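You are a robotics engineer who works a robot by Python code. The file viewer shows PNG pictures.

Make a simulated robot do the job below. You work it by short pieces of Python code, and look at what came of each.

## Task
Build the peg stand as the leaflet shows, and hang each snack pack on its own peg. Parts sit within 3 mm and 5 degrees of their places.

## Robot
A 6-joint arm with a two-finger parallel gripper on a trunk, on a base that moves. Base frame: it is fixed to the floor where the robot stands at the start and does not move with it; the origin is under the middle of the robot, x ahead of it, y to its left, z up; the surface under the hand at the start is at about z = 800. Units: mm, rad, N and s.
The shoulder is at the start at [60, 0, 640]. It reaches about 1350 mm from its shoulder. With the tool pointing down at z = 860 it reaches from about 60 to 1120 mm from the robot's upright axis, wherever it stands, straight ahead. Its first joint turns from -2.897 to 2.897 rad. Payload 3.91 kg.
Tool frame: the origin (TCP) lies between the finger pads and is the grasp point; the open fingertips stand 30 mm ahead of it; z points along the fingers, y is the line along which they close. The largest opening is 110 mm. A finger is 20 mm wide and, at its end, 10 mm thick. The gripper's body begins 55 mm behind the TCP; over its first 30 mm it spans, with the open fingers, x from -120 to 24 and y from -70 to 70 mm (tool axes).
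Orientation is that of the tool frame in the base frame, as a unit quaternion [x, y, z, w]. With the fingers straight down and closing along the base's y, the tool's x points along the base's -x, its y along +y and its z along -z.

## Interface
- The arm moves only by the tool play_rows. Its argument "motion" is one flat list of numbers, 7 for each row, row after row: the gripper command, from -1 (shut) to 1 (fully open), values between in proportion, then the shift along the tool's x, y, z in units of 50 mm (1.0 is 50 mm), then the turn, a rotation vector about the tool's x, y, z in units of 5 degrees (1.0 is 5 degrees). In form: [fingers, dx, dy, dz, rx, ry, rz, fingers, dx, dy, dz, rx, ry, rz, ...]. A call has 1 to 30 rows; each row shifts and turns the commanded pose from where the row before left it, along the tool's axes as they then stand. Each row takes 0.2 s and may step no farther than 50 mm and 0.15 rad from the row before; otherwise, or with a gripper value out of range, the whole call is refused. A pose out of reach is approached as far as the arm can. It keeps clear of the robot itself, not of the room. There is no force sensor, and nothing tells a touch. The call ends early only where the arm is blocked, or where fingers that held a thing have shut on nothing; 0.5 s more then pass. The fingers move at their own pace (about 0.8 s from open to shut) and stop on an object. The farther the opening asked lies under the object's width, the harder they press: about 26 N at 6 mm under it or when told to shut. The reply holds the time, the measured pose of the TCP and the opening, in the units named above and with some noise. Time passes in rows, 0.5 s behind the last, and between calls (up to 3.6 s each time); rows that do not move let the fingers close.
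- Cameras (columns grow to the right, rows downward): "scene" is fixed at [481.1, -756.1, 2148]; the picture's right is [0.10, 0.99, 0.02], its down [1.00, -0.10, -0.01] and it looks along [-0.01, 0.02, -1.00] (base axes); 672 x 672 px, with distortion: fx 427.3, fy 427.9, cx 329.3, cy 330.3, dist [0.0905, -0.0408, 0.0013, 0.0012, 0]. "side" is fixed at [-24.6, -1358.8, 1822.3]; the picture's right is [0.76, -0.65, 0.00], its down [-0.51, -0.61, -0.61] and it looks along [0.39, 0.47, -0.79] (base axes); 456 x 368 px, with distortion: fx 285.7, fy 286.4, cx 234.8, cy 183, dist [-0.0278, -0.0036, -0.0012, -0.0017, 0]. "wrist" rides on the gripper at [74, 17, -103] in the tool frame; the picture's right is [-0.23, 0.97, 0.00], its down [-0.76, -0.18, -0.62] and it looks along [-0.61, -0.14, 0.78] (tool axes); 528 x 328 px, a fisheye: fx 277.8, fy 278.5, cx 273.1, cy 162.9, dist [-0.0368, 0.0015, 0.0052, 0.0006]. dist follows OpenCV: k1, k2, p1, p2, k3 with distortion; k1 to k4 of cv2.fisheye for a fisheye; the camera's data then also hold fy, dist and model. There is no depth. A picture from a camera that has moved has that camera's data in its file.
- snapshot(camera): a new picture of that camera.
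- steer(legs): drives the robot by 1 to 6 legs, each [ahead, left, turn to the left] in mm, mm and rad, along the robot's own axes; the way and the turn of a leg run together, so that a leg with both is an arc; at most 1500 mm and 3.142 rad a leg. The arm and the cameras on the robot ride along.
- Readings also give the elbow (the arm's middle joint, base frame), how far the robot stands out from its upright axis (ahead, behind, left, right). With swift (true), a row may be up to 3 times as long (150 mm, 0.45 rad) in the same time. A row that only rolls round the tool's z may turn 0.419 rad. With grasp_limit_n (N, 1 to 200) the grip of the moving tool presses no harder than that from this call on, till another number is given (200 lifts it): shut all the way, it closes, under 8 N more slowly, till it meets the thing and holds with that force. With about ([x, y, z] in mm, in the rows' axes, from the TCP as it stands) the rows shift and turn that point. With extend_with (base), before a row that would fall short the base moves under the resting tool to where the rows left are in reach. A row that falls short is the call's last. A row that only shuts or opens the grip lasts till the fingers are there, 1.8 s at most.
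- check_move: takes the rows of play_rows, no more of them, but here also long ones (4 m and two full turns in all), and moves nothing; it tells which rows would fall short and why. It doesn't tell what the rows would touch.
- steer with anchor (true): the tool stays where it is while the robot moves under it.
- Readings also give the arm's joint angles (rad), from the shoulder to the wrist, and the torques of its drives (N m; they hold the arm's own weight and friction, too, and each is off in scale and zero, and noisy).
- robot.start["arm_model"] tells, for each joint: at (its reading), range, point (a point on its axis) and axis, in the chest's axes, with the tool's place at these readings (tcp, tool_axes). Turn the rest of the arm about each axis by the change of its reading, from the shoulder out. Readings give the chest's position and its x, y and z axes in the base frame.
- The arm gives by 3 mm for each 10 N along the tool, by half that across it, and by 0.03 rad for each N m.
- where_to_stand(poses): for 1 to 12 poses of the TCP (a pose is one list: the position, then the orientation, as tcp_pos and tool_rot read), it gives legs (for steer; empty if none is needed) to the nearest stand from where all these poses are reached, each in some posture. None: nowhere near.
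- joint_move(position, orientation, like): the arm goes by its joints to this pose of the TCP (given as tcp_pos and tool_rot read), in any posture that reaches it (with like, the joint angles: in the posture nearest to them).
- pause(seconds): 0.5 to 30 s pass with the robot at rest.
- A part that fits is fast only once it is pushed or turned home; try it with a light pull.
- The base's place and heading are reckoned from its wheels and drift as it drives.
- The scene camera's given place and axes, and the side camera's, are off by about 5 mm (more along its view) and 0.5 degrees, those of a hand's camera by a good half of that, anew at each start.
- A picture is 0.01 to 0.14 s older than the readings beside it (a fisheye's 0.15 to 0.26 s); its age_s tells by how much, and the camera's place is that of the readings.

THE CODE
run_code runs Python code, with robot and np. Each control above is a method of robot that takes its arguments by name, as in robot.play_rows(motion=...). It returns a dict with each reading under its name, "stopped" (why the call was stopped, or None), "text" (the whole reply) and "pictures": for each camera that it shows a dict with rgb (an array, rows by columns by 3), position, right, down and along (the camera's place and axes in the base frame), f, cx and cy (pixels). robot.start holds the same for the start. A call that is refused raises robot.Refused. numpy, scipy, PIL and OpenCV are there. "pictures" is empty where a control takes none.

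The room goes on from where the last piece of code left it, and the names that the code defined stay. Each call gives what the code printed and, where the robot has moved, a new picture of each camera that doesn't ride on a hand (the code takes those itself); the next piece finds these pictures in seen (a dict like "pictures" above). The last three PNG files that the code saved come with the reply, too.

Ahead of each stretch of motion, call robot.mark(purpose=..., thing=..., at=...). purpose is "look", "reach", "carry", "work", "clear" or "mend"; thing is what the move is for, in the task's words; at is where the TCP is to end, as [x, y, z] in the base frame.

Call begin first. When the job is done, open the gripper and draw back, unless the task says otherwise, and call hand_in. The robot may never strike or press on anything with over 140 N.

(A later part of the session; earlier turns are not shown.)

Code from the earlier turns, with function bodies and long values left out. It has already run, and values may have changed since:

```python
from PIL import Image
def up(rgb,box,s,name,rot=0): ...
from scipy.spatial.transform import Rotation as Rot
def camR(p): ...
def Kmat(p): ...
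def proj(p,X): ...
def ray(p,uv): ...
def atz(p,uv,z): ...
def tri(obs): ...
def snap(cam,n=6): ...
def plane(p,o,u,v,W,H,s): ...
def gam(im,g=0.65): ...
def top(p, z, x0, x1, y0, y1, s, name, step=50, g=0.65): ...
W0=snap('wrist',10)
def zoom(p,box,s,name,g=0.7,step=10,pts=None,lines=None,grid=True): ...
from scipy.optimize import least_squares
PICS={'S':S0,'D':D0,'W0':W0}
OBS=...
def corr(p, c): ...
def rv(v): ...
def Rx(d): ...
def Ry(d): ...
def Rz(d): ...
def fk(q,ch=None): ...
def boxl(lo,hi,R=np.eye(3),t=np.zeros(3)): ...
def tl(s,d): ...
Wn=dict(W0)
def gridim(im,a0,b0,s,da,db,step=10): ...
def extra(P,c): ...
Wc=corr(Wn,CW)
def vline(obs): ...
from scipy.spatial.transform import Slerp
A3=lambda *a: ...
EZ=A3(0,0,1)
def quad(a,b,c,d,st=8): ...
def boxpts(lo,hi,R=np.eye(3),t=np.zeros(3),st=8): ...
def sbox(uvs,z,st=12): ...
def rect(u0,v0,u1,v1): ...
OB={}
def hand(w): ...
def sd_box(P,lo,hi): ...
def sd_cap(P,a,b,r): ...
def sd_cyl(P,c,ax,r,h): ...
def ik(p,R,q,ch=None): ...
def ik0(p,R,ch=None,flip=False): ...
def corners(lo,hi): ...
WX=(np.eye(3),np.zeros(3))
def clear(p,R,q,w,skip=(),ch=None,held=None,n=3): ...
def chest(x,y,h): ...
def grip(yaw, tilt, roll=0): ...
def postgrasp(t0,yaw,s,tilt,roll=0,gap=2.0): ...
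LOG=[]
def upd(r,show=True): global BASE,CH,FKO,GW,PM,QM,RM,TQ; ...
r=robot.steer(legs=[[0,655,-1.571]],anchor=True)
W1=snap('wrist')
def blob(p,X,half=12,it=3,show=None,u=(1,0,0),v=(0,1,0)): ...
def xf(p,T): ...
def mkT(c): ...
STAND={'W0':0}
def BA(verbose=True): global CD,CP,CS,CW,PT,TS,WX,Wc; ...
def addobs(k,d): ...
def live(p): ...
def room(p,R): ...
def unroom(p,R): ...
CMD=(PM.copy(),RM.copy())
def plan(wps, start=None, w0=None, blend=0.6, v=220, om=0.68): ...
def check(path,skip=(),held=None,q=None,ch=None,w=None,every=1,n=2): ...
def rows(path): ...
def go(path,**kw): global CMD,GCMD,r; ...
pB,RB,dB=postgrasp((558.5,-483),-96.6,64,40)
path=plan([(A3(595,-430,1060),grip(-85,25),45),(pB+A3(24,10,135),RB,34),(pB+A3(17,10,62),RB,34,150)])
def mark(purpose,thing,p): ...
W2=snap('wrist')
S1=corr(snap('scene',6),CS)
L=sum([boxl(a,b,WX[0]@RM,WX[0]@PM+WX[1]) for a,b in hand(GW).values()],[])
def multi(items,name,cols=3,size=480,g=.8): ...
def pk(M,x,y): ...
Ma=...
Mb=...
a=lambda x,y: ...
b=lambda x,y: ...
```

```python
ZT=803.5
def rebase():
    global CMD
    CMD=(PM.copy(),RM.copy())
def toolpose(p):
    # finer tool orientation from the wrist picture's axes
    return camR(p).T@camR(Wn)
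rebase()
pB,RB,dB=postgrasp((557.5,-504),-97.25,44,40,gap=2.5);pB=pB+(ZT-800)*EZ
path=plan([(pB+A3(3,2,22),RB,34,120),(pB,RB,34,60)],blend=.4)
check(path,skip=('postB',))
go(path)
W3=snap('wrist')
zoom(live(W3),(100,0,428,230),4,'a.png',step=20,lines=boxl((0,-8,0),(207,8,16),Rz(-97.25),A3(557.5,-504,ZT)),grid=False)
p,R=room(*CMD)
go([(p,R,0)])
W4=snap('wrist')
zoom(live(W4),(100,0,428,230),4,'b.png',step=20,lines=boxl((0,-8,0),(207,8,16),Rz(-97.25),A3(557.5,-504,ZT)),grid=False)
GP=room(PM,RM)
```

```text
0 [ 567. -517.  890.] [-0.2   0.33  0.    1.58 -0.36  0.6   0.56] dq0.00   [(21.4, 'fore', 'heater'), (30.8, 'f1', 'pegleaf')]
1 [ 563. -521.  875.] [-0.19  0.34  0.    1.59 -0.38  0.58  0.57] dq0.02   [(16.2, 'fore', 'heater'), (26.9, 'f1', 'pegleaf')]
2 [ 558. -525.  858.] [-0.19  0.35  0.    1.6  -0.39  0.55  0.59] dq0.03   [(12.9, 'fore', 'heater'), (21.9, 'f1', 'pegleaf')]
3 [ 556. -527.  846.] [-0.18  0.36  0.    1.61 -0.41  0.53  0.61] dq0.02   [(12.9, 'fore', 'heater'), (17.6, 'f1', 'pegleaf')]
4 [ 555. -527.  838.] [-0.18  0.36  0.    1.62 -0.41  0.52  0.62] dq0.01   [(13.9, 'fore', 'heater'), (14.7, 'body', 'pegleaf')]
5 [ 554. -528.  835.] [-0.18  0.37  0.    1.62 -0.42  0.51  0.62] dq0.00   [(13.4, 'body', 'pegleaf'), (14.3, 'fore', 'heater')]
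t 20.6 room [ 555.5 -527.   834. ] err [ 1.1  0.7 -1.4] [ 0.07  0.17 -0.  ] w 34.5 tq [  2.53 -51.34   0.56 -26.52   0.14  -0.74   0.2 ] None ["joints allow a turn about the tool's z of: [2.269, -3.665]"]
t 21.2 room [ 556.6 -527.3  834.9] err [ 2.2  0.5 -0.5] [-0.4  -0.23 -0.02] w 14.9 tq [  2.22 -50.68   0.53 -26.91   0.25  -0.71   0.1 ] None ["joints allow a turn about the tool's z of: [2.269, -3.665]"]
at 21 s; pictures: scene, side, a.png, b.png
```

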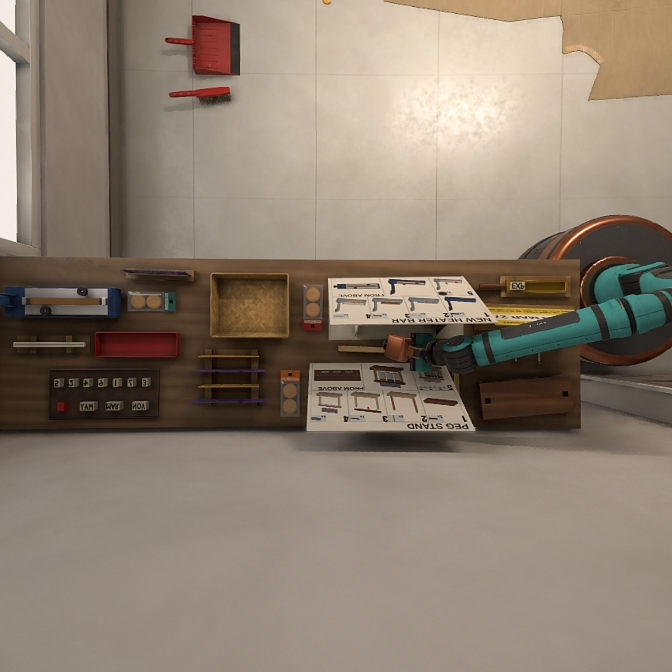

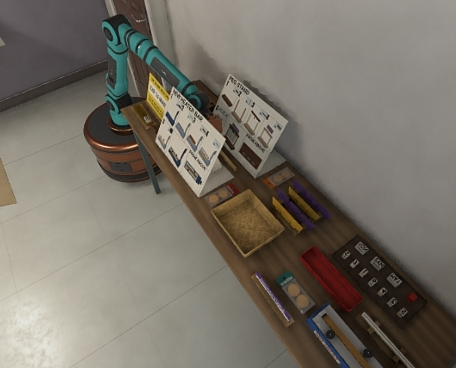

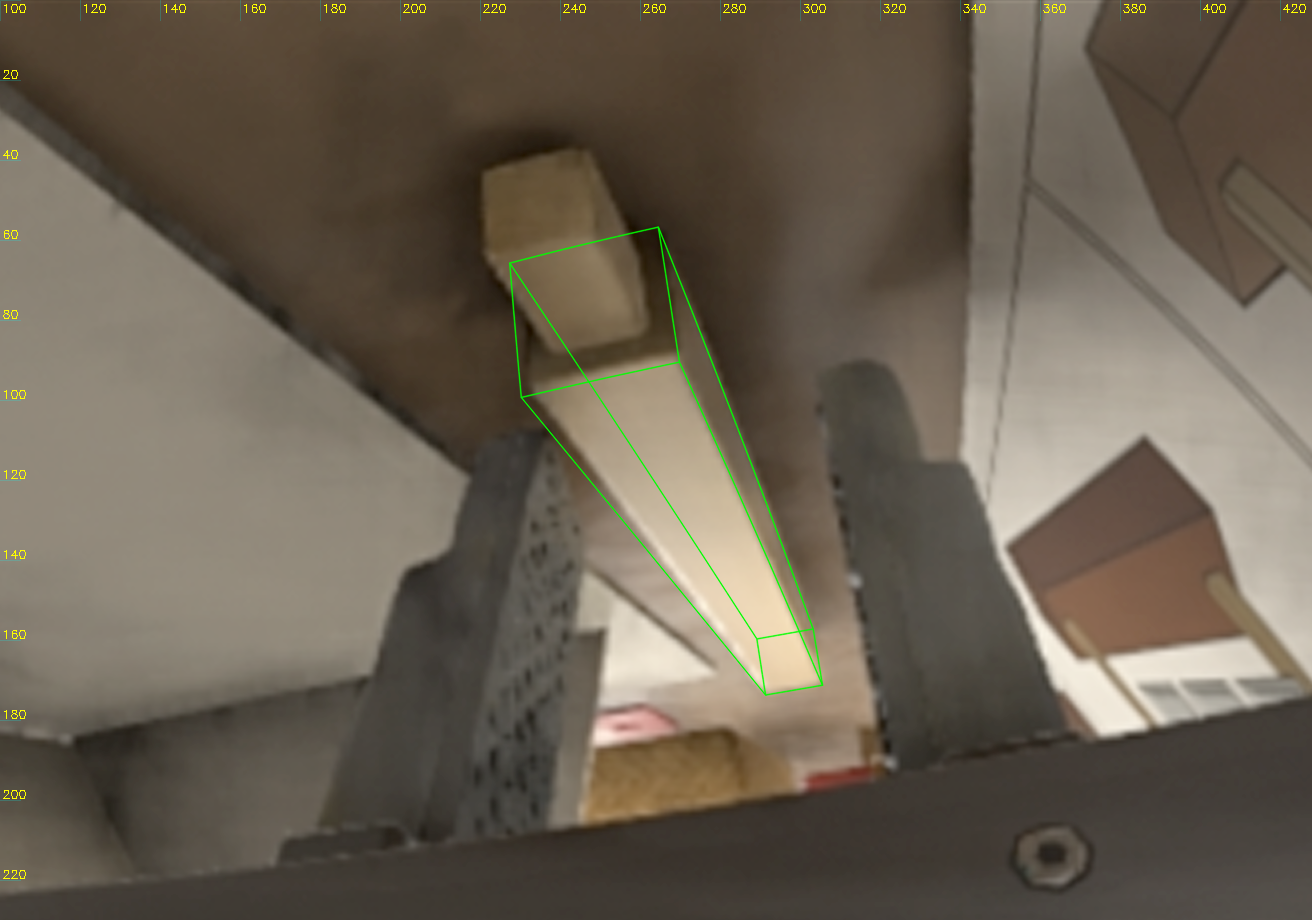

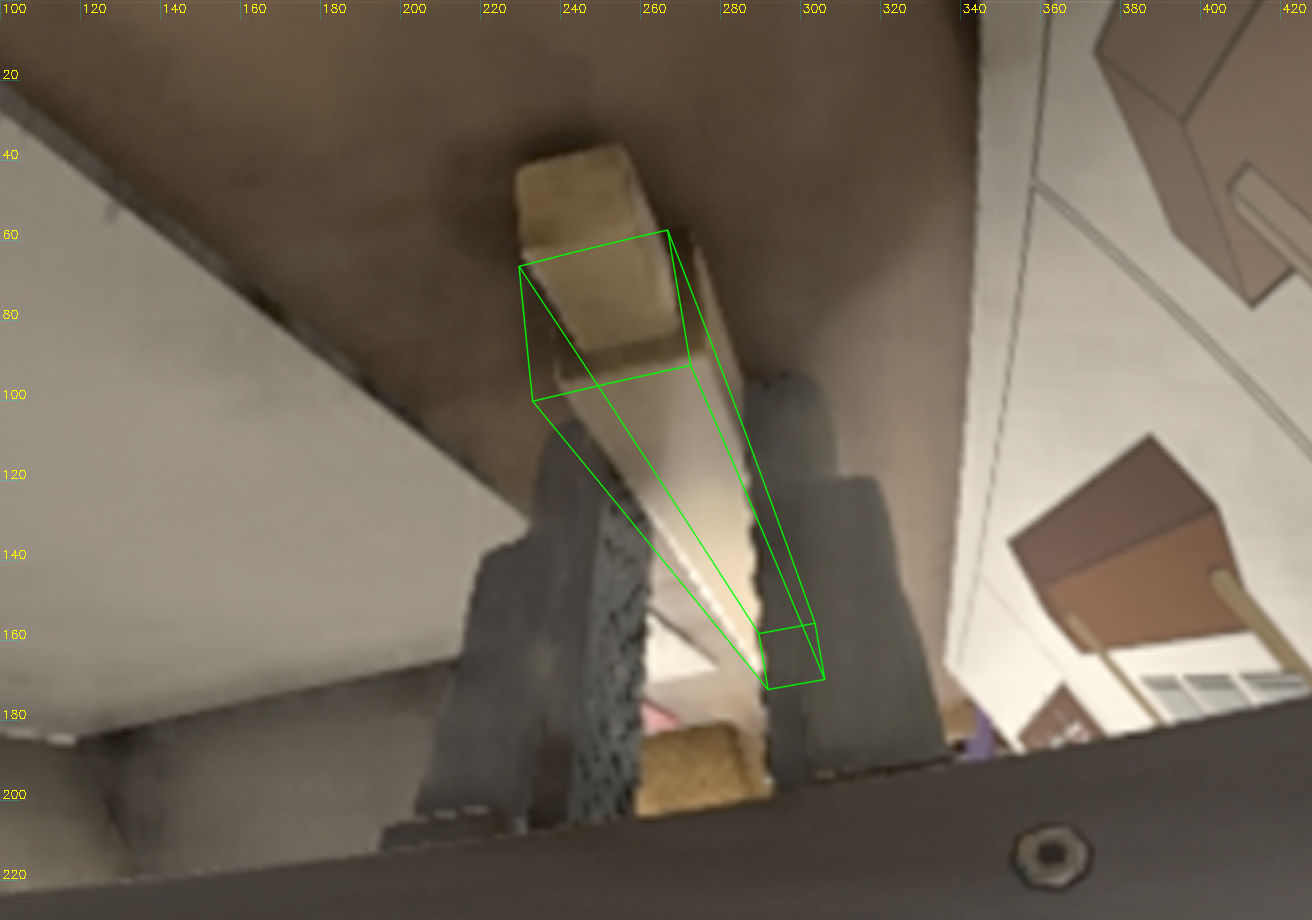

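```python
def heldpost(tilt,d,s):
    t=np.radians(tilt);a=A3(-np.cos(t),0,np.sin(t));y=A3(0,1,0)
    return ((-21,-8,-8),(208,8,8),np.array([a,y,np.cross(a,y)]).T,A3(0,0,d)-s*a)
HELD=heldpost(40,dB,44)
del OB['postB']
def place(hole,HELD,h,yaw=-180,L=207):
    Rp=Rz(yaw)@Ry(90);R=Rp@HELD[2].T
    return np.array(hole)+h*EZ-R@(HELD[3]+HELD[2][:,0]*L),R
pL,RL=place(A3(732,-49.4,832),HELD,0);print(pL,RL)
def mid(Ra,Rb,t): return Slerp([0,1],Rot.from_matrix([Ra,Rb]))(t).as_matrix()
pc,Rc=room(*CMD)
path=plan([(pc+A3(3,3,25),Rc,0,90),(pc+A3(25,25,130),Rc,0),(A3(630,-330,1050),mid(Rc,RL,.42),0),(pL+A3(0,-26,30),RL,0)])
q=check(path,held=HELD,w=16)
check(plan([(pL+A3(0,0,-25),RL,0)],start=path[-1][:2]),held=HELD,w=16,q=q,skip=('base',));print(len(path))
```

```text
[ 708.09  -49.4  1015.06] [[ 0.64  0.    0.77]
 [ 0.   -1.    0.  ]
 [ 0.77  0.   -0.64]]
0 [ 555. -527.  839.] [-0.18  0.36  0.    1.62 -0.41  0.52  0.61] dq0.02   [(13.9, 'fore', 'heater'), (15.0, 'body', 'pegleaf')]
1 [ 556. -526.  849.] [-0.18  0.36  0.    1.61 -0.4   0.53  0.6 ] dq0.02   [(12.9, 'fore', 'heater'), (19.0, 'body', 'pegleaf')]
2 [ 561. -522.  872.] [-0.19  0.34  0.    1.59 -0.39  0.57  0.59] dq0.04   [(15.0, 'fore', 'heater'), (27.3, 'body', 'pegleaf')]
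3 [ 567. -515.  906.] [-0.2   0.32  0.    1.56 -0.37  0.62  0.57] dq0.05   [(24.8, 'wrist', 'heater'), (36.0, 'body', 'gus0')]
4 [ 575. -503.  941.] [-0.21  0.29  0.    1.53 -0.33  0.7   0.56] dq0.07   [(38.6, 'wrist', 'heater'), (46.0, 'body', 'gus0')]
5 [ 584. -484.  968.] [-0.22  0.27  0.    1.5  -0.29  0.78  0.58] dq0.09   [(39.0, 'body', 'heater'), (53.2, 'body', 'gus0')]
6 [ 592. -460.  986.] [-0.23  0.24  0.    1.49 -0.22  0.87  0.62] dq0.09   [(38.9, 'copper', 'heater'), (61.1, 'body', 'gus0')]
7 [ 600. -433. 1000.] [-0.24  0.22  0.    1.48 -0.15  0.97  0.68] dq0.09   [(35.0, 'copper', 'heater'), (63.6, 'body', 'gus0')]
8 [ 608. -406. 1013.] [-0.24  0.19  0.    1.48 -0.07  1.05  0.75] dq0.09   [(31.6, 'copper', 'heater'), (70.7, 'copper', 'gus0')]
9 [ 616. -378. 1026.] [-0.24  0.17  0.    1.48  0.    1.13  0.82] dq0.08   [(28.8, 'copper', 'heater'), (65.4, 'copper', 'gus0')]
10 [ 624. -351. 1038.] [-0.24  0.14  0.    1.49  0.08  1.2   0.89] dq0.08   [(25.5, 'copper', 'heater'), (58.7, 'copper', 'gus0')]
11 [ 632. -323. 1046.] [-0.24  0.11  0.    1.51  0.15  1.25  0.97] dq0.08   [(19.3, 'copper', 'heater'), (63.0, 'copper', 'gus0')]
12 [ 641. -294. 1049.] [-0.24  0.08  0.    1.54  0.23  1.29  1.05] dq0.08   [(13.4, 'copper', 'heater'), (61.1, 'held', 'pegleaf')]
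13 [ 650. -265. 1049.] [-0.24  0.05  0.    1.58  0.32  1.31  1.13] dq0.08   [(23.6, 'copper', 'heater'), (53.4, 'held', 'pegleaf')]
14 [ 659. -236. 1048.] [-0.24  0.01  0.    1.64  0.4   1.32  1.21] dq0.09   [(43.8, 'copper', 'heater'), (60.3, 'held', 'bar')]
15 [ 668. -207. 1048.] [-0.24 -0.03  0.    1.69  0.49  1.32  1.29] dq0.09   [(54.4, 'held', 'bar'), (56.4, 'held', 'base')]
16 [ 677. -177. 1047.] [-0.24 -0.07  0.    1.75  0.58  1.32  1.36] dq0.09   [(40.1, 'held', 'base'), (53.9, 'held', 'bar')]
17 [ 686. -148. 1046.] [-0.25 -0.11  0.    1.81  0.67  1.31  1.44] dq0.09   [(31.3, 'held', 'base'), (51.5, 'copper', 'yellow')]
18 [ 695. -119. 1046.] [-0.25 -0.16  0.    1.87  0.76  1.29  1.51] dq0.09   [(29.6, 'held', 'base'), (52.5, 'copper', 'yellow')]
19 [ 702.  -96. 1045.] [-0.26 -0.2   0.    1.93  0.83  1.27  1.57] dq0.07   [(29.9, 'held', 'base'), (53.2, 'copper', 'yellow')]
20 [ 706.  -81. 1045.] [-0.27 -0.22  0.    1.96  0.88  1.25  1.6 ] dq0.05   [(30.6, 'held', 'base'), (53.4, 'copper', 'yellow')]
21 [ 708.  -75. 1045.] [-0.27 -0.23  0.    1.97  0.89  1.24  1.62] dq0.02   [(31.0, 'held', 'base'), (53.5, 'copper', 'yellow')]
0 [ 708.  -73. 1040.] [-0.27 -0.23  0.    1.99  0.9   1.24  1.61] dq0.01   [(49.3, 'copper', 'yellow'), (90.1, 'held', 'bar')]
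1 [ 708.  -66. 1026.] [-0.28 -0.24  0.    2.02  0.9   1.22  1.59] dq0.03   [(38.3, 'copper', 'yellow'), (79.2, 'held', 'tedge')]
2 [ 708.  -58. 1009.] [-0.28 -0.25  0.    2.06  0.91  1.2   1.57] dq0.04   [(25.0, 'copper', 'yellow'), (64.2, 'held', 'tedge')]
3 [708. -52. 995.] [-0.28 -0.26  0.    2.09  0.92  1.18  1.55] dq0.03   [(17.8, 'copper', 'yellow'), (53.9, 'held', 'tedge')]
4 [708. -49. 990.] [-0.29 -0.26  0.    2.1   0.92  1.17  1.55] dq0.01   [(17.3, 'copper', 'yellow'), (50.5, 'held', 'tedge')]
22
at 21 s; pictures: none, as the robot has not moved
```

```python
path=plan([(pc+A3(3,3,25),Rc,0,90),(pc+A3(27,25,130),Rc,0),(A3(655,-330,1065),mid(Rc,RL,.42),0),(pL+A3(0,-26,30),RL,0)])
q=check(path,held=HELD,w=16,every=3)
mark('carry','first post',pL)
go(path)
W5=snap('wrist');S1=corr(snap('scene',6),CS);D1=corr(snap('side',6),CD)
def heldlines(H,pose=None):
    p,R=pose or room(PM,RM);return boxl(H[0],H[1],R@H[2],p+R@H[3])
zoom(live(W5),(0,0,528,250),2.8,'a.png',step=20,lines=heldlines(HELD)+boxl((677,-299,803),(788,-29,832)),pts=[PT['holeL'],PT['holeR']],grid=False)
zoom(W5,(180,20,400,220),6,'b.png',grid=False)
zoom(S1,(540,340,672,440),9,'c.png',grid=False,lines=heldlines(HELD))
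```

```text
0 [ 555. -527.  839.] [-0.18  0.36  0.    1.62 -0.41  0.52  0.61] dq0.02   [(13.9, 'fore', 'heater'), (15.0, 'body', 'pegleaf')]
3 [ 568. -515.  906.] [-0.2   0.32  0.    1.56 -0.37  0.62  0.57] dq0.05   [(25.7, 'wrist', 'heater'), (36.7, 'body', 'gus0')]
6 [ 599. -460.  990.] [-0.24  0.24  0.    1.48 -0.23  0.88  0.63] dq0.10   [(47.3, 'copper', 'heater'), (63.5, 'body', 'pegleaf')]
9 [ 634. -378. 1037.] [-0.27  0.18  0.    1.45 -0.01  1.15  0.84] dq0.08   [(49.2, 'copper', 'heater'), (63.1, 'f1', 'pegleaf')]
12 [ 662. -294. 1062.] [-0.27  0.09  0.    1.5   0.22  1.3   1.09] dq0.08   [(38.0, 'copper', 'heater'), (49.3, 'held', 'pegleaf')]
15 [ 681. -207. 1055.] [-0.26 -0.02  0.    1.67  0.48  1.32  1.31] dq0.09   [(55.8, 'held', 'base'), (66.2, 'held', 'bar')]
18 [ 699. -119. 1048.] [-0.26 -0.16  0.    1.87  0.75  1.28  1.52] dq0.09   [(32.1, 'held', 'base'), (57.3, 'copper', 'yellow')]
21 [ 708.  -75. 1045.] [-0.27 -0.23  0.    1.97  0.89  1.24  1.62] dq0.02   [(31.0, 'held', 'base'), (53.5, 'copper', 'yellow')]
t 26.1 room [ 711.6  -74.7 1042.6] err [ 3.5  0.7 -2.5] [-0.44 -0.03 -0.11] w 14.9 tq [  2.43 -12.91   0.59 -26.97   1.17  -0.03   0.12] None ["joints allow a turn about the tool's z of: [1.396, -4.538]"]
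at 26 s; pictures: scene, side, a.png, b.png, c.png
```

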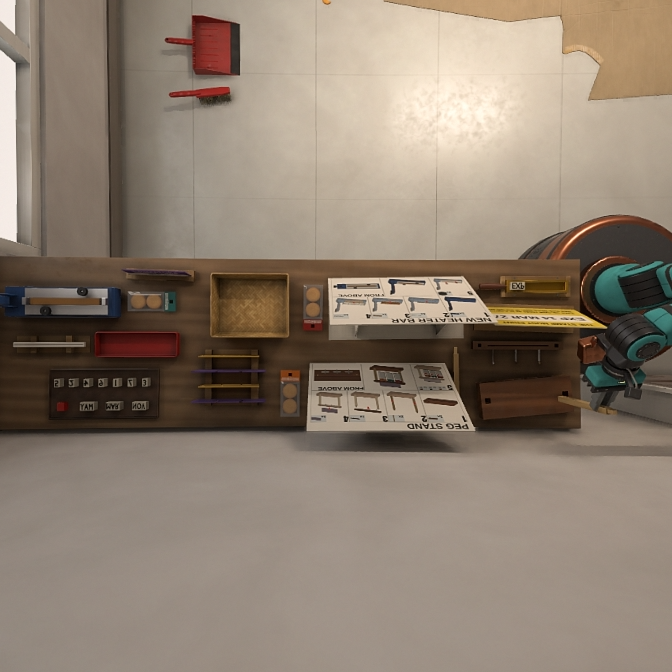

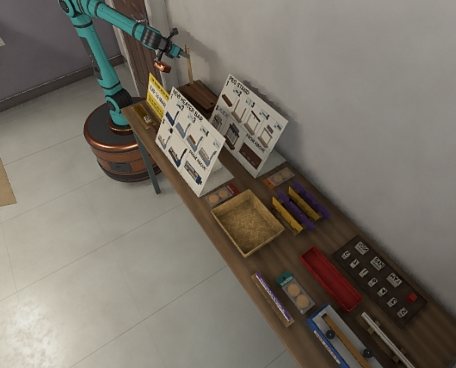

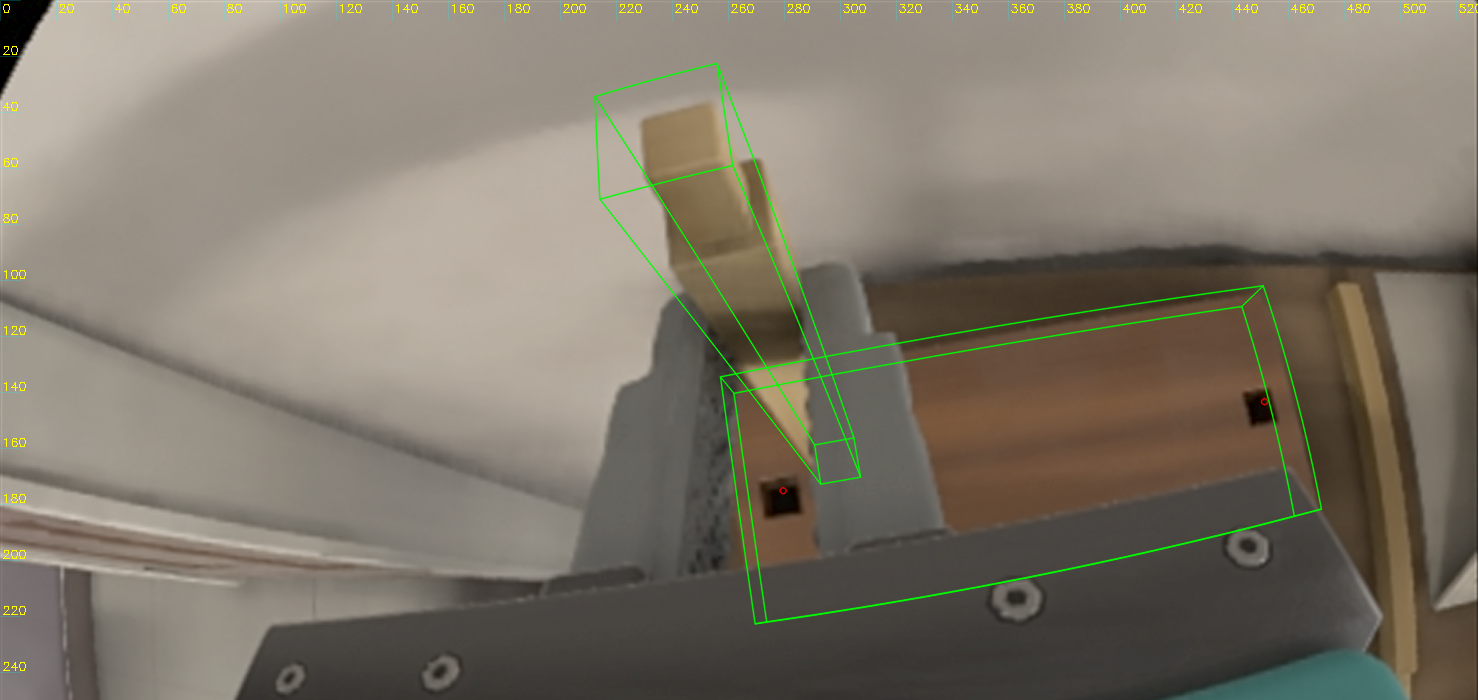

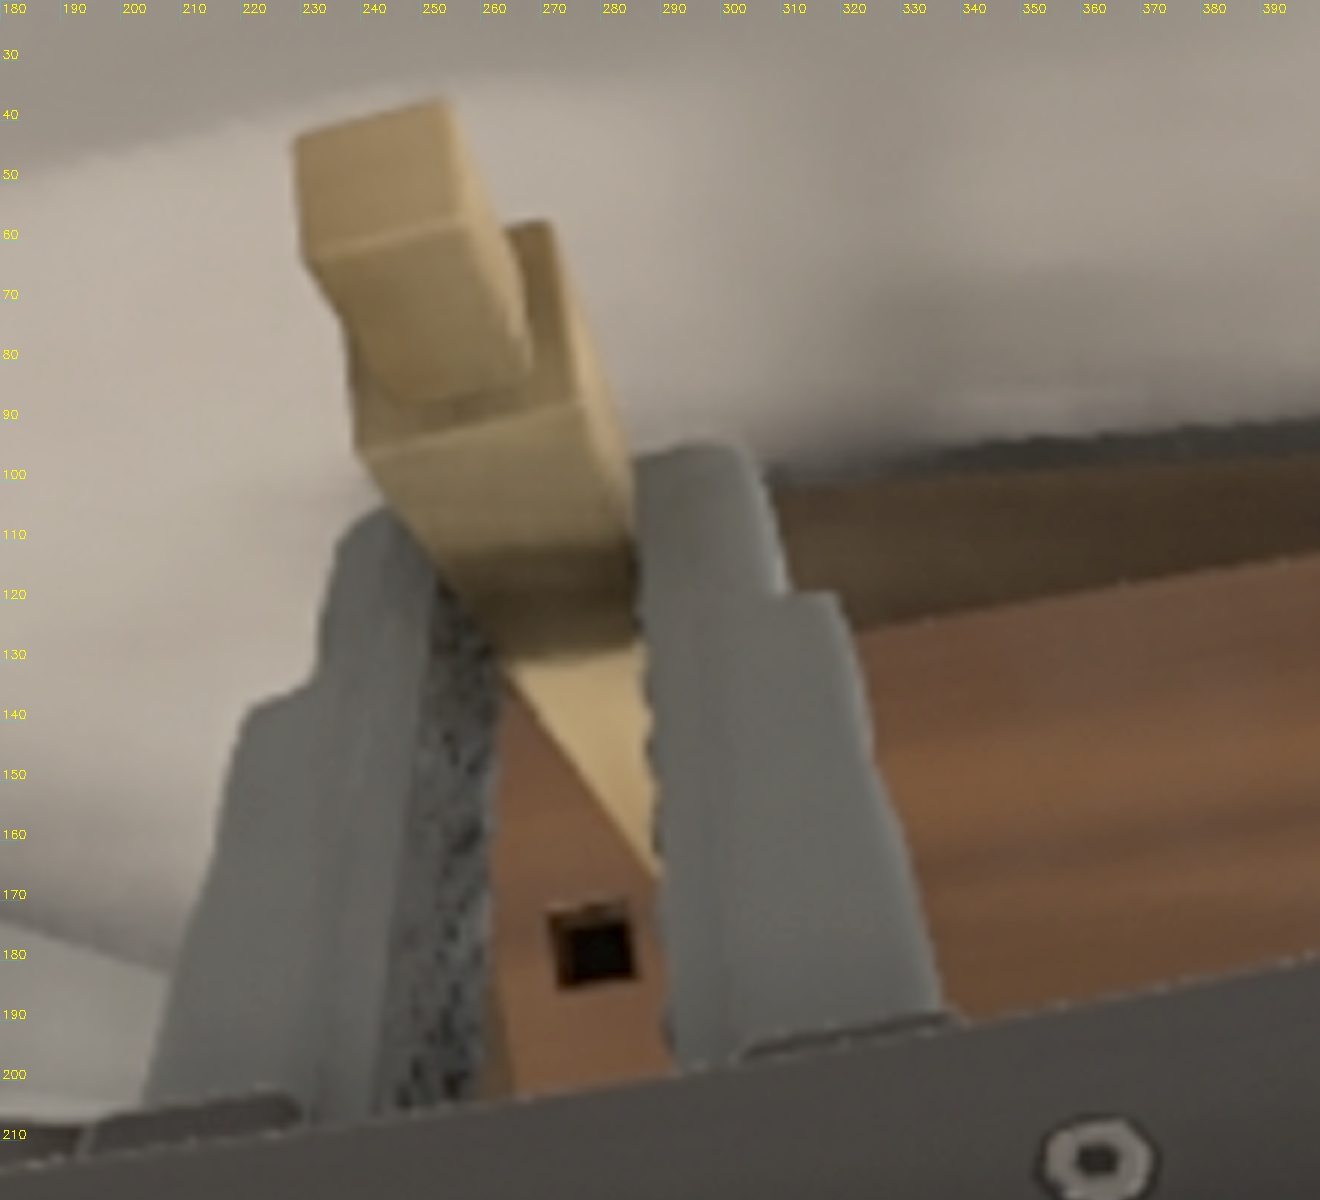

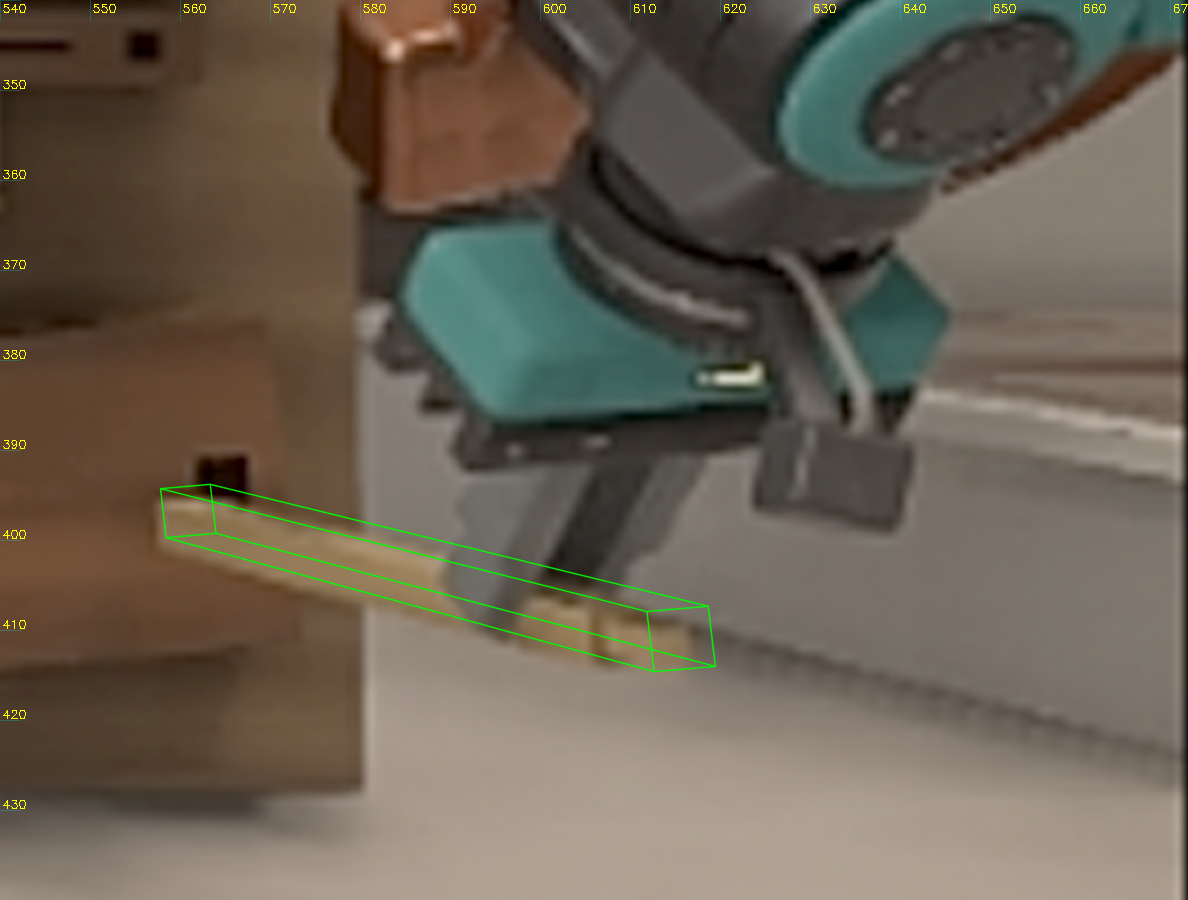

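```python
def lp(l): return np.array(l['tcp_pos']),Rot.from_quat(l['tool_rot']).as_matrix()
M=[lp(l) for l in LOG]
C1=(M[1][0]-WX[0].T@A3(-1.9,.2,1.5),rv(-WX[0].T@np.radians([.39,.08,.16]))@M[1][1])
G=M[1][1]@C1[1].T
CHAIN=[(G@(M[0][0]-C1[0])+M[1][0],G@M[0][1]),M[1],unroom(pB,RB),unroom(pB,RB),CMD];MEAS=list(M);USE=[1]*5
def refit(show=False):
    global CHAIN,CMD
    c0=CMD[0]
    def f(x):
        G=rv(x[:3]);return np.concatenate([u*np.r_[(G@(c[0]-c0)+c0+x[3:]-m[0])/.7,Rot.from_matrix(G@c[1]@m[1].T).as_rotvec()/.004] for c,m,u in zip(CHAIN,MEAS,USE)])
    s=least_squares(f,np.zeros(6),x_scale=[.004]*3+[1]*3);G=rv(s.x[:3])
    CHAIN=[(G@(c[0]-c0)+c0+s.x[3:],G@c[1]) for c in CHAIN];CMD=CHAIN[-1]
    if show:
        print(np.degrees(s.x[:3]),s.x[3:])
        for c,m in zip(CHAIN,MEAS):print(m[0]-c[0],np.degrees(Rot.from_matrix(m[1]@c[1].T).as_rotvec()))
refit(True)
for l,c in zip(LOG,CHAIN):
    A=np.array(l['chest axes']).T;U,_,Vt=np.linalg.svd(A)
    p,R,_,_=fk(np.array(l['joint angles']),(np.array(l['chest position']),U@Vt));print('fk',p-c[0],np.degrees(Rot.from_matrix(R@c[1].T).as_rotvec()),l['chest position'],l['chest axes'][2])
def edgepts(p,A,B,n=30,hw=3,ch=None,sign=0,lin=1.0):
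    # sub-pixel edge points near the projected segment
    X=np.linspace(A,B,n);P=proj(p,X);T=proj(p,X+(np.array(B)-A)*1e-4)-P;T/=np.linalg.norm(T,axis=1)[:,None];N=np.c_[-T[:,1],T[:,0]]
    im=(p['rgb'].astype(np.float32)/255)**lin*255
    g=im@np.array(ch if ch is not None else [.3,.5,.2],np.float32)
    from scipy.ndimage import map_coordinates
    s=np.arange(-hw,hw+.01,.1);Q=P[:,None]+s[None,:,None]*N[:,None]
    v=sum(map_coordinates(g,[Q[...,1]+k*T[:,None,1],Q[...,0]+k*T[:,None,0]],order=3,mode='nearest') for k in(-.7,0,.7))/3
    d=np.gradient(v,axis=1)*10
    if sign==0: sign=np.sign(d.mean(0)[np.argmax(np.abs(d.mean(0)))])
    d=d*sign;k=d.argmax(1);off=[]
    for i in range(n):
        w=np.clip(d[i]-.4*d[i,k[i]],0,None)*(np.abs(s-s[k[i]])<1.6);off.append((w*s).sum()/max(w.sum(),1e-9))
    off=np.array(off);return P+off[:,None]*N,off,d.max(1)
def wt(p): q=dict(Wc);q['rgb']=p['rgb'];return q
H=HELD;hp=lambda *a:H[3]+H[2]@A3(*a)
print(proj(Wc,hp(0,-8,8)),proj(Wc,hp(0,-8,-8)))
for nm,W in(('W4',W4),('W5',W5)):
    print(nm,edgepts(wt(W),hp(2,-6,8),hp(40,-6.5,8),10,5,ch=[1,.5,-.7])[1],edgepts(wt(W),hp(60,-6.5,8),hp(150,-7,8),14,4)[1])
Ma=multi([(W5,(279,179),15),(W5,(450,146),15),(W5,(465,105),24),(W3,(248,70),40),(W4,(252,70),40),(W3,(296,165),15)],'a.png')
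Mb=multi([(W5,(252,70),40),(S1,(563,396),10),(S1,(487,400),10),(D1,(191,65),24),(S1,(495,352),24),(S1,(540,352),24)],'b.png')
```

```text
[-0.25 -0.02 -0.19] [ 2.77  0.78 -2.78]
[ 0.19 -0.17 -1.13] [-0.14 -0.07  0.03]
[-1.37 -0.54  0.92] [0.25 0.02 0.19]
[-0.32  0.41 -0.49] [0.31 0.2  0.19]
[0.78 0.21 0.41] [-0.14 -0.22  0.17]
[0.72 0.09 0.29] [-0.19 -0.03  0.08]
fk [-0.2   2.17  0.8 ] [-0.18 -0.02 -0.07] [427.4, 368.7, 639.0] [0.0007, -0.0037, 1.0]
fk [-0.71  2.67  3.58] [-0.02 -0.    0.25] [427.5, 368.2, 638.9] [0.0009, -0.0045, 1.0]
fk [1.83 2.4  3.05] [0.07 0.27 0.18] [428.9, 368.5, 638.7] [0.0009, -0.0047, 1.0]
fk [1.95 3.29 2.68] [-0.38 -0.23  0.21] [428.9, 368.5, 638.7] [0.0009, -0.0047, 1.0]
fk [1.09 2.03 1.09] [-0.26 -0.06  0.14] [427.2, 368.7, 638.2] [0.0005, -0.0019, 1.0]
[237.39  98.37] [234.05  64.83]
W4 [1.59 2.   1.65 1.3  1.17 1.26 1.3  1.22 1.25 1.31] [1.37 1.34 1.58 1.39 1.55 1.56 1.52 1.43 1.59 1.3  1.26 1.58 1.31 1.51]
W5 [-0.16  1.72  1.08  0.78  0.53  1.05  1.07  0.67 -0.36  0.36] [0.74 0.9  0.78 0.54 0.61 0.58 0.45 0.52 0.35 0.33 0.36 0.33 0.49 0.45]
0 origin 264 164 scale 16.0
1 origin 435 131 scale 16.0
2 origin 441 81 scale 10.0
3 origin 208 30 scale 6.0
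4 origin 212 30 scale 6.0
5 origin 281 150 scale 16.0
0 origin 212 30 scale 6.0
1 origin 553 386 scale 24.0
2 origin 477 390 scale 24.0
3 origin 167 41 scale 10.0
4 origin 471 328 scale 10.0
5 origin 516 328 scale 10.0
at 26 s; pictures: a.png, b.png
```

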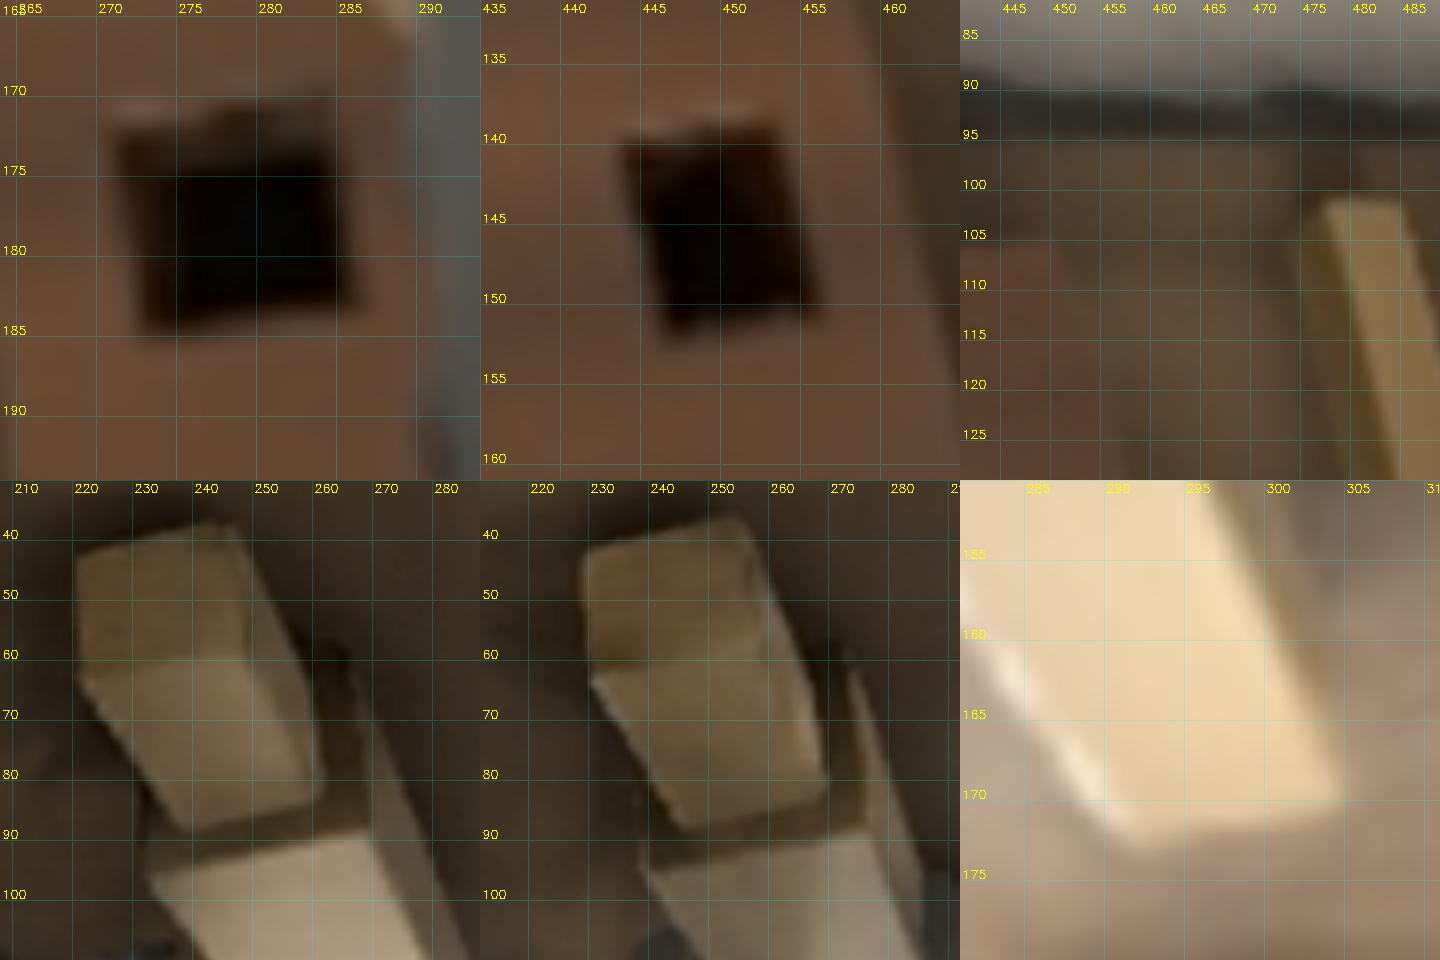

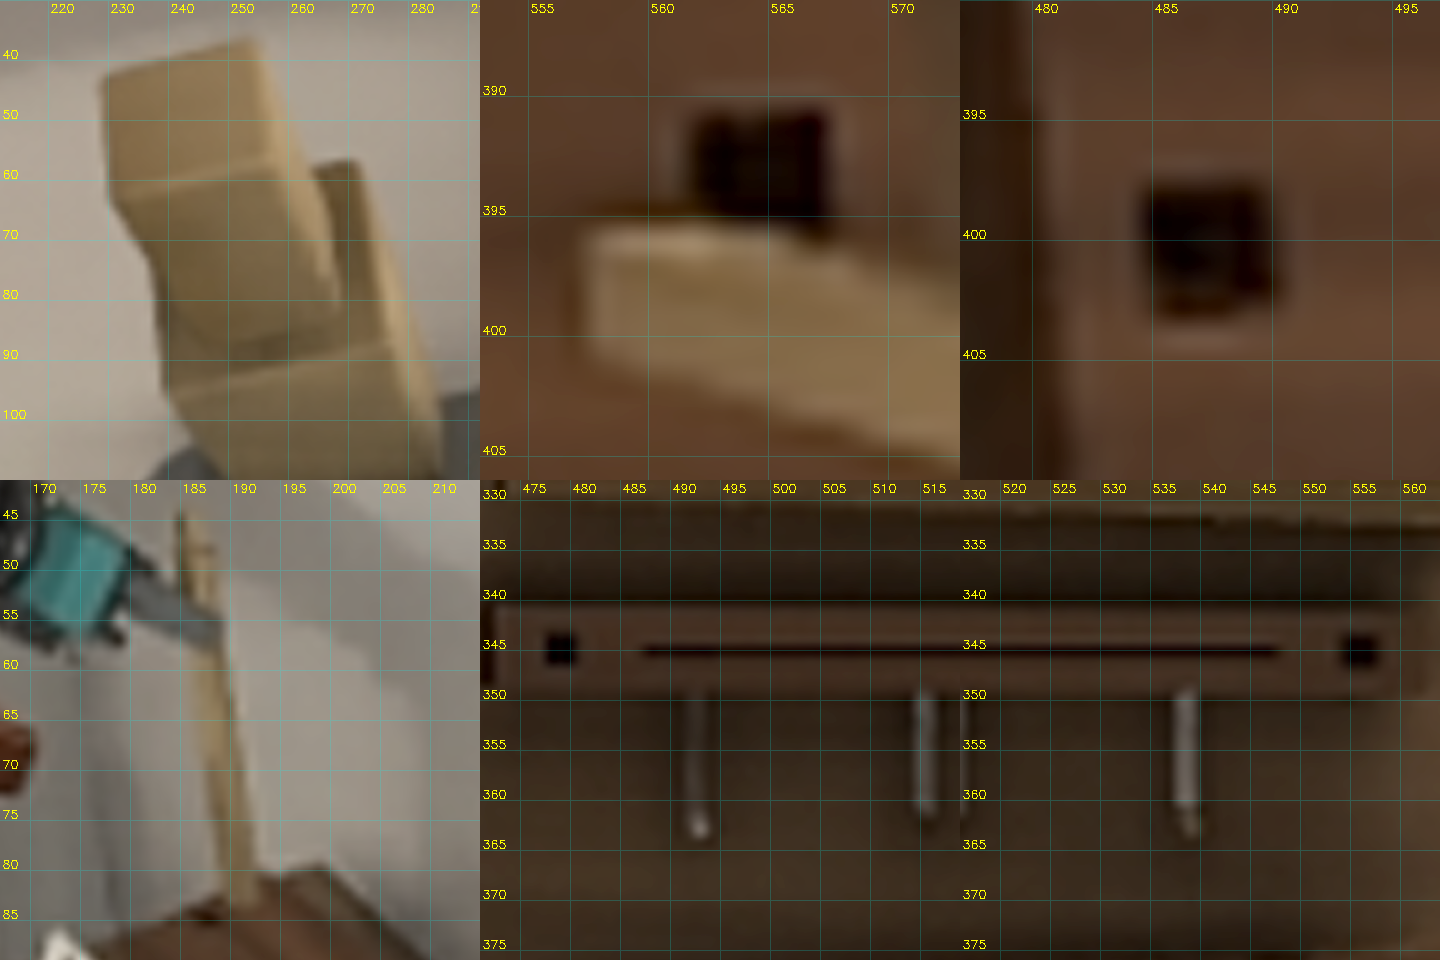

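```python
W5b=snap('wrist');print(W5['position'],W5b['position'],W5['along'].tolist(),W5b['along'].tolist(),np.abs(W5['rgb'].astype(int)-W5b['rgb']).mean())
PICS['W3']=W3;STAND['W3']=1;CP['W3']=live(W3)
PICS['W5']=W5;STAND['W5']=1;CP['W5']=live(W5)
addobs('W3',{'Bs0':a(148,875),'Bs1':a(372,834),'Be0':a(1128,854),'Be1':a(1350,818),'HFr':(100+716/4,669/4),'L1':(100+1145/4,436/4),'L2':(100+1005/4,548/4),'L3':(100+1083/4,662/4)})
addobs('W5',{'holeL':blob(CP['W5'],PT['holeL']-A3(3,0,0),12)[0],'holeR':blob(CP['W5'],PT['holeR'],13)[0],'Ae':a(1362,199)})
addobs('W0',{'Ae':(274.6,172.4)});addobs('W1',{'Ae':(265.4,168.2)})
addobs('S',{'barR':blob(S1,(565,-281.5,820),9)[0],'barL':blob(S1,(586.5,-52,820),9)[0],'holeL':blob(CP['S'],PT['holeL'],13)[0],'holeR':blob(CP['S'],PT['holeR'],13)[0]})
print(OBS['holeL'],OBS['holeR'],blob(CP['W5'],PT['holeL']-A3(3,0,0),12))
BA(['holeL','holeR','barL','barR','Ae','Aten','Bs0','Bs1','Be0','Be1','HFr','L1','L2','PLbl','HLtl'])
print(np.linalg.norm(PT['holeL']-PT['holeR']),np.linalg.norm(PT['barL']-PT['barR']),np.linalg.norm(PT['Be0']+PT['Be1']-PT['Bs0']-PT['Bs1'])/2)
```

```text
[ 701.5  -78.3 1163.7] [ 701.5  -78.3 1163.7] [0.209, 0.144, -0.9672999999999999] [0.209, 0.144, -0.9672999999999999] 2.176752278886425
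{'S': (np.float64(564.74), np.float64(393.47)), 'W0': (np.float64(445.22), np.float64(120.71)), 'W5': (np.float64(278.71), np.float64(177.88))} {'S': (np.float64(487.34), np.float64(400.34)), 'D': (211.7, 103.2), 'W0': (np.float64(322.31), np.float64(141.84)), 'W1': (np.float64(312.92), np.float64(137.02)), 'W5': (np.float64(450.07), np.float64(145.49))} ((np.float64(278.71), np.float64(177.88)), np.float64(15.783254135668953), array([728.84, -47.9 , 831.22]))
W [-0.18 -0.06 -0.34] [1.11 2.9  2.08] sd [0.13 0.12 0.1 ] [0.55 0.52 0.71]
stand 1 [-0.04  0.14 -2.11] [-30.06  -8.99   1.14]
W0 [-0.07  0.01  0.03] [ 0.02 -0.11  0.09]
W1 [ 0.03 -0.17 -0.07] [-0.31  0.23 -0.18]
W2 [0.06 0.01 0.  ] [ 0.   -0.56 -0.14]
W3 [-0.03  0.   -0.  ] [-0.24  0.25 -0.11]
W5 [ 0.04  0.02 -0.02] [ 0.01 -0.13 -0.05]
HLtl [ 496.6 -317.7 1063.2] sd [0.8 0.7 2.2] {'S': [0.2, 0.1], 'D': [0.4, -0.4], 'W0': [-0.2, -0.7], 'W1': [0.1, 0.5]}
HFr [ 502.3 -740.5  803.6] sd [1.5 2.1 1.5] {'S': [-0.0, -0.1], 'D': [0.3, -0.1], 'W2': [-0.2, -0.4], 'W3': [0.2, 0.4]}
PLbl [ 608.3 -387.8  805.5] sd [1.4 1.1 3.1] {'S': [0.1, 0.2], 'W0': [-0.1, 0.1], 'W1': [-0.0, -0.2]}
holeR [ 730.9 -278.6  831.6] sd [1.3 0.9 2.1] {'S': [0.0, -0.1], 'D': [0.1, 0.0], 'W0': [-0.1, -0.1], 'W1': [0.1, 0.1], 'W5': [0.0, -0.0]}
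holeL [729.8 -48.8 831.8] sd [1.4 1.2 2.5] {'S': [0.0, -0.2], 'W0': [-0.0, 0.0], 'W5': [-0.0, -0.0]}
Aten [ 561.9 -352.2  811.2] sd [1.2 1.  3.4] {'S': [-0.0, 0.0], 'W0': [0.2, 0.1], 'W1': [-0.2, -0.1]}
barR [ 563.1 -281.6  819.8] sd [1.2 0.8 3.9] {'W0': [0.1, 0.1], 'W1': [-0.1, -0.1], 'S': [-0.0, 0.1]}
barL [585.1 -51.5 817.6] sd [2.  3.7 6.1] {'W0': [-0.0, 0.1], 'W1': [0.0, -0.1], 'S': [0.0, 0.1]}
Bs0 [ 549.6 -503.2  818.3] sd [1.1 1.1 1.2] {'W2': [0.2, -0.0], 'W1': [-0.1, -0.1], 'W0': [-0.0, 0.8], 'W3': [-0.3, -0.0]}
Bs1 [ 564.8 -504.9  819.1] sd [1.  1.2 1.2] {'W2': [0.0, -0.1], 'W1': [-0.1, 0.0], 'W0': [-0.1, 0.2], 'W3': [-0.1, 0.1]}
Be0 [ 523.3 -709.9  818.7] sd [1.5 2.4 1.6] {'W2': [0.2, 0.1], 'W1': [0.0, -0.2], 'W3': [-0.0, -0.0]}
Be1 [ 539.5 -710.2  819.1] sd [1.4 2.2 1.5] {'W2': [0.1, 0.4], 'W1': [0.1, -0.3], 'W0': [-0.0, -0.4], 'W3': [0.3, -0.1]}
L1 [ 608.5 -521.1  831.7] sd [1.1 1.2 1.1] {'W2': [-0.4, -0.4], 'W1': [-0.4, 0.5], 'W0': [-0.3, 0.2], 'W3': [0.2, 0.1]}
L2 [ 593.6 -606.5  818.4] sd [1.2 1.6 1.3] {'W2': [0.1, 0.1], 'W1': [-0.0, -0.3], 'W0': [0.0, -0.3], 'W3': [0.1, -0.0]}
Ae [ 791.1 -372.1  815. ] sd [1.9 1.4 2.8] {'W5': [0.1, -0.1], 'W0': [0.0, -0.3], 'W1': [0.0, 0.1]}
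229.78372794162073 231.16552382855625 207.56389532407005
at 26 s; pictures: none, as the robot has not moved
```

```python
def linedist(p,A,B,uv):
    n=np.cross(A-p['position'],B-p['position']);n/=np.linalg.norm(n);return ray(p,uv)@n*p['f']
def fitedges(model,x0,sg,iters=3,hw=(4,2.5,2),verbose=True):
    # model(x)-> list of (cam,A,B,n,ch,sigma)
    x=np.array(x0,float);x0=np.array(x0,float);sg=np.array(sg,float)
    for it in range(iters):
        E=model(x);D=[edgepts(e[0],e[1],e[2],e[3],hw[it],ch=e[4],sign=e[6] if len(e)>6 else 0)[0] for e in E]
        def f(z):
            return np.concatenate([z]+[linedist(e[0],e[1],e[2],d)/e[5] for e,d in zip(model(x0+z*sg),D)])
        s=least_squares(f,(x-x0)/sg,loss='soft_l1',f_scale=1.5);x=x0+s.x*sg
    sd=np.sqrt(np.diag(np.linalg.inv(s.jac.T@s.jac)))*sg
    if verbose:
        print('x',x,'\nsd',sd);print('res',[(round(float(np.median(v)),2),round(float(v.std()),2)) for v in [linedist(e[0],e[1],e[2],d) for e,d in zip(model(x),D)]])
    return x
def toolof(c):
    R=camR(c).T@camR(Wc);return c['position']-R@Wc['position'],R
WOOD=[1,.3,-1.3]
def postH(x,H): return (H[0],H[1],H[2]@rv(np.radians(x[3:6])),H[3]+H[2]@x[:3])
def postmodel(cw,cs,H,pose,L=207.5,smax=155,sfin=(20,62)):
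    def model(x):
        Hh=postH(x,H);R=pose[1]@Hh[2];o=pose[0]+pose[1]@Hh[3];h=x[6]/2;t=x[7]/2;lt=x[8];P=lambda *a:o+R@A3(*a);LL=L+x[9]
        E=[(cw,P(sfin[1],-h,h),P(smax,-h,h),30,None,.4),(cw,P(3,-h,h),P(30,-h,h),10,WOOD,.7),(cw,P(3,h,-h),P(28,h,-h),12,WOOD,.7),(cw,P(0,-h,h*.8),P(0,-h,-h*.1),8,None,.6),
           (cw,P(-lt,-t*.8,-t),P(-lt,t*.7,-t),10,None,.6),(cw,P(-lt,-t,-t*.8),P(-lt,-t,t*.8),10,None,.6),(cw,P(-lt+2,t,-t),P(-lt+12,t,-t),8,WOOD,.7),(cw,P(0,h*.7,-h),P(0,h*.88,-h),3,None,.6)]
        if cs is not None:
            E+=[(cs,P(75,-h,h),P(185,-h,h),20,None,.3),(cs,P(60,h,-h),P(200,h,-h),28,None,.3),(cs,P(LL,h,-h*.5),P(LL,h,h*.5),3,None,.3)]
        return E
    return model
S1r=snap('scene',10);S1=corr(S1r,CS)
pose5=toolof(CP['W5']);print(pose5[0],room(PM,RM)[0])
sgp=[2,1.5,2,.7,1.5,.7,.7,.7,2,2]
x5w=fitedges(postmodel(CP['W5'],None,HELD,pose5),[0,0,0,0,0,0,15.2,9.5,20,0],sgp)
x5=fitedges(postmodel(CP['W5'],S1,HELD,pose5),x5w,sgp)
for x in(x5w,x5):
    Hh=postH(x,HELD);print('end',pose5[0]+pose5[1]@(Hh[3]+Hh[2][:,0]*(207.5+x[9])),'axes',(pose5[1]@Hh[2]).round(4).tolist())
E=postmodel(CP['W5'],S1,HELD,pose5)(x5)
zoom(CP['W5'],(200,20,330,200),6,'a.png',grid=False,lines=[e[1:3] for e in E])
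zoom(S1,(550,380,630,420),16,'b.png',grid=False,lines=[e[1:3] for e in E],pts=[PT['holeL']])
```

```text
[ 710.9   -75.88 1041.53] [ 711.6   -74.71 1042.57]
x [-0.23  0.1  -0.42  0.21 -0.4   0.29 15.28  9.58 19.17  0.  ] 
sd [1.53 0.27 0.93 0.57 0.69 0.31 0.27 0.2  0.51 2.  ]
res [(-0.01, 0.1), (-0.18, 0.21), (-0.12, 0.19), (-0.03, 0.12), (0.02, 0.08), (0.05, 0.11), (0.05, 0.13), (0.02, 0.09)]
x [-1.29  0.26  0.3   1.01  1.24 -0.43 15.08  9.38 19.71  3.91] 
sd [0.95 0.18 0.6  0.59 0.25 0.12 0.15 0.17 0.29 1.9 ]
res [(0.04, 0.08), (-0.33, 0.23), (-0.31, 0.09), (0.06, 0.12), (0.04, 0.13), (0.15, 0.11), (0.2, 0.1), (-0.15, 0.08), (-0.13, 0.38), (0.0, 0.46), (-0.15, 0.06)]
end [734.06 -78.35 858.25] axes [[-0.0055, -0.0071, -1.0], [-0.0118, -0.9999, 0.0071], [-0.9999, 0.0119, 0.0054]]
end [739.38 -75.94 855.44] axes [[0.0232, -0.021, -0.9995], [0.0005, -0.9998, 0.021], [-0.9997, -0.001, -0.0232]]
at 26 s; pictures: a.png, b.png
```

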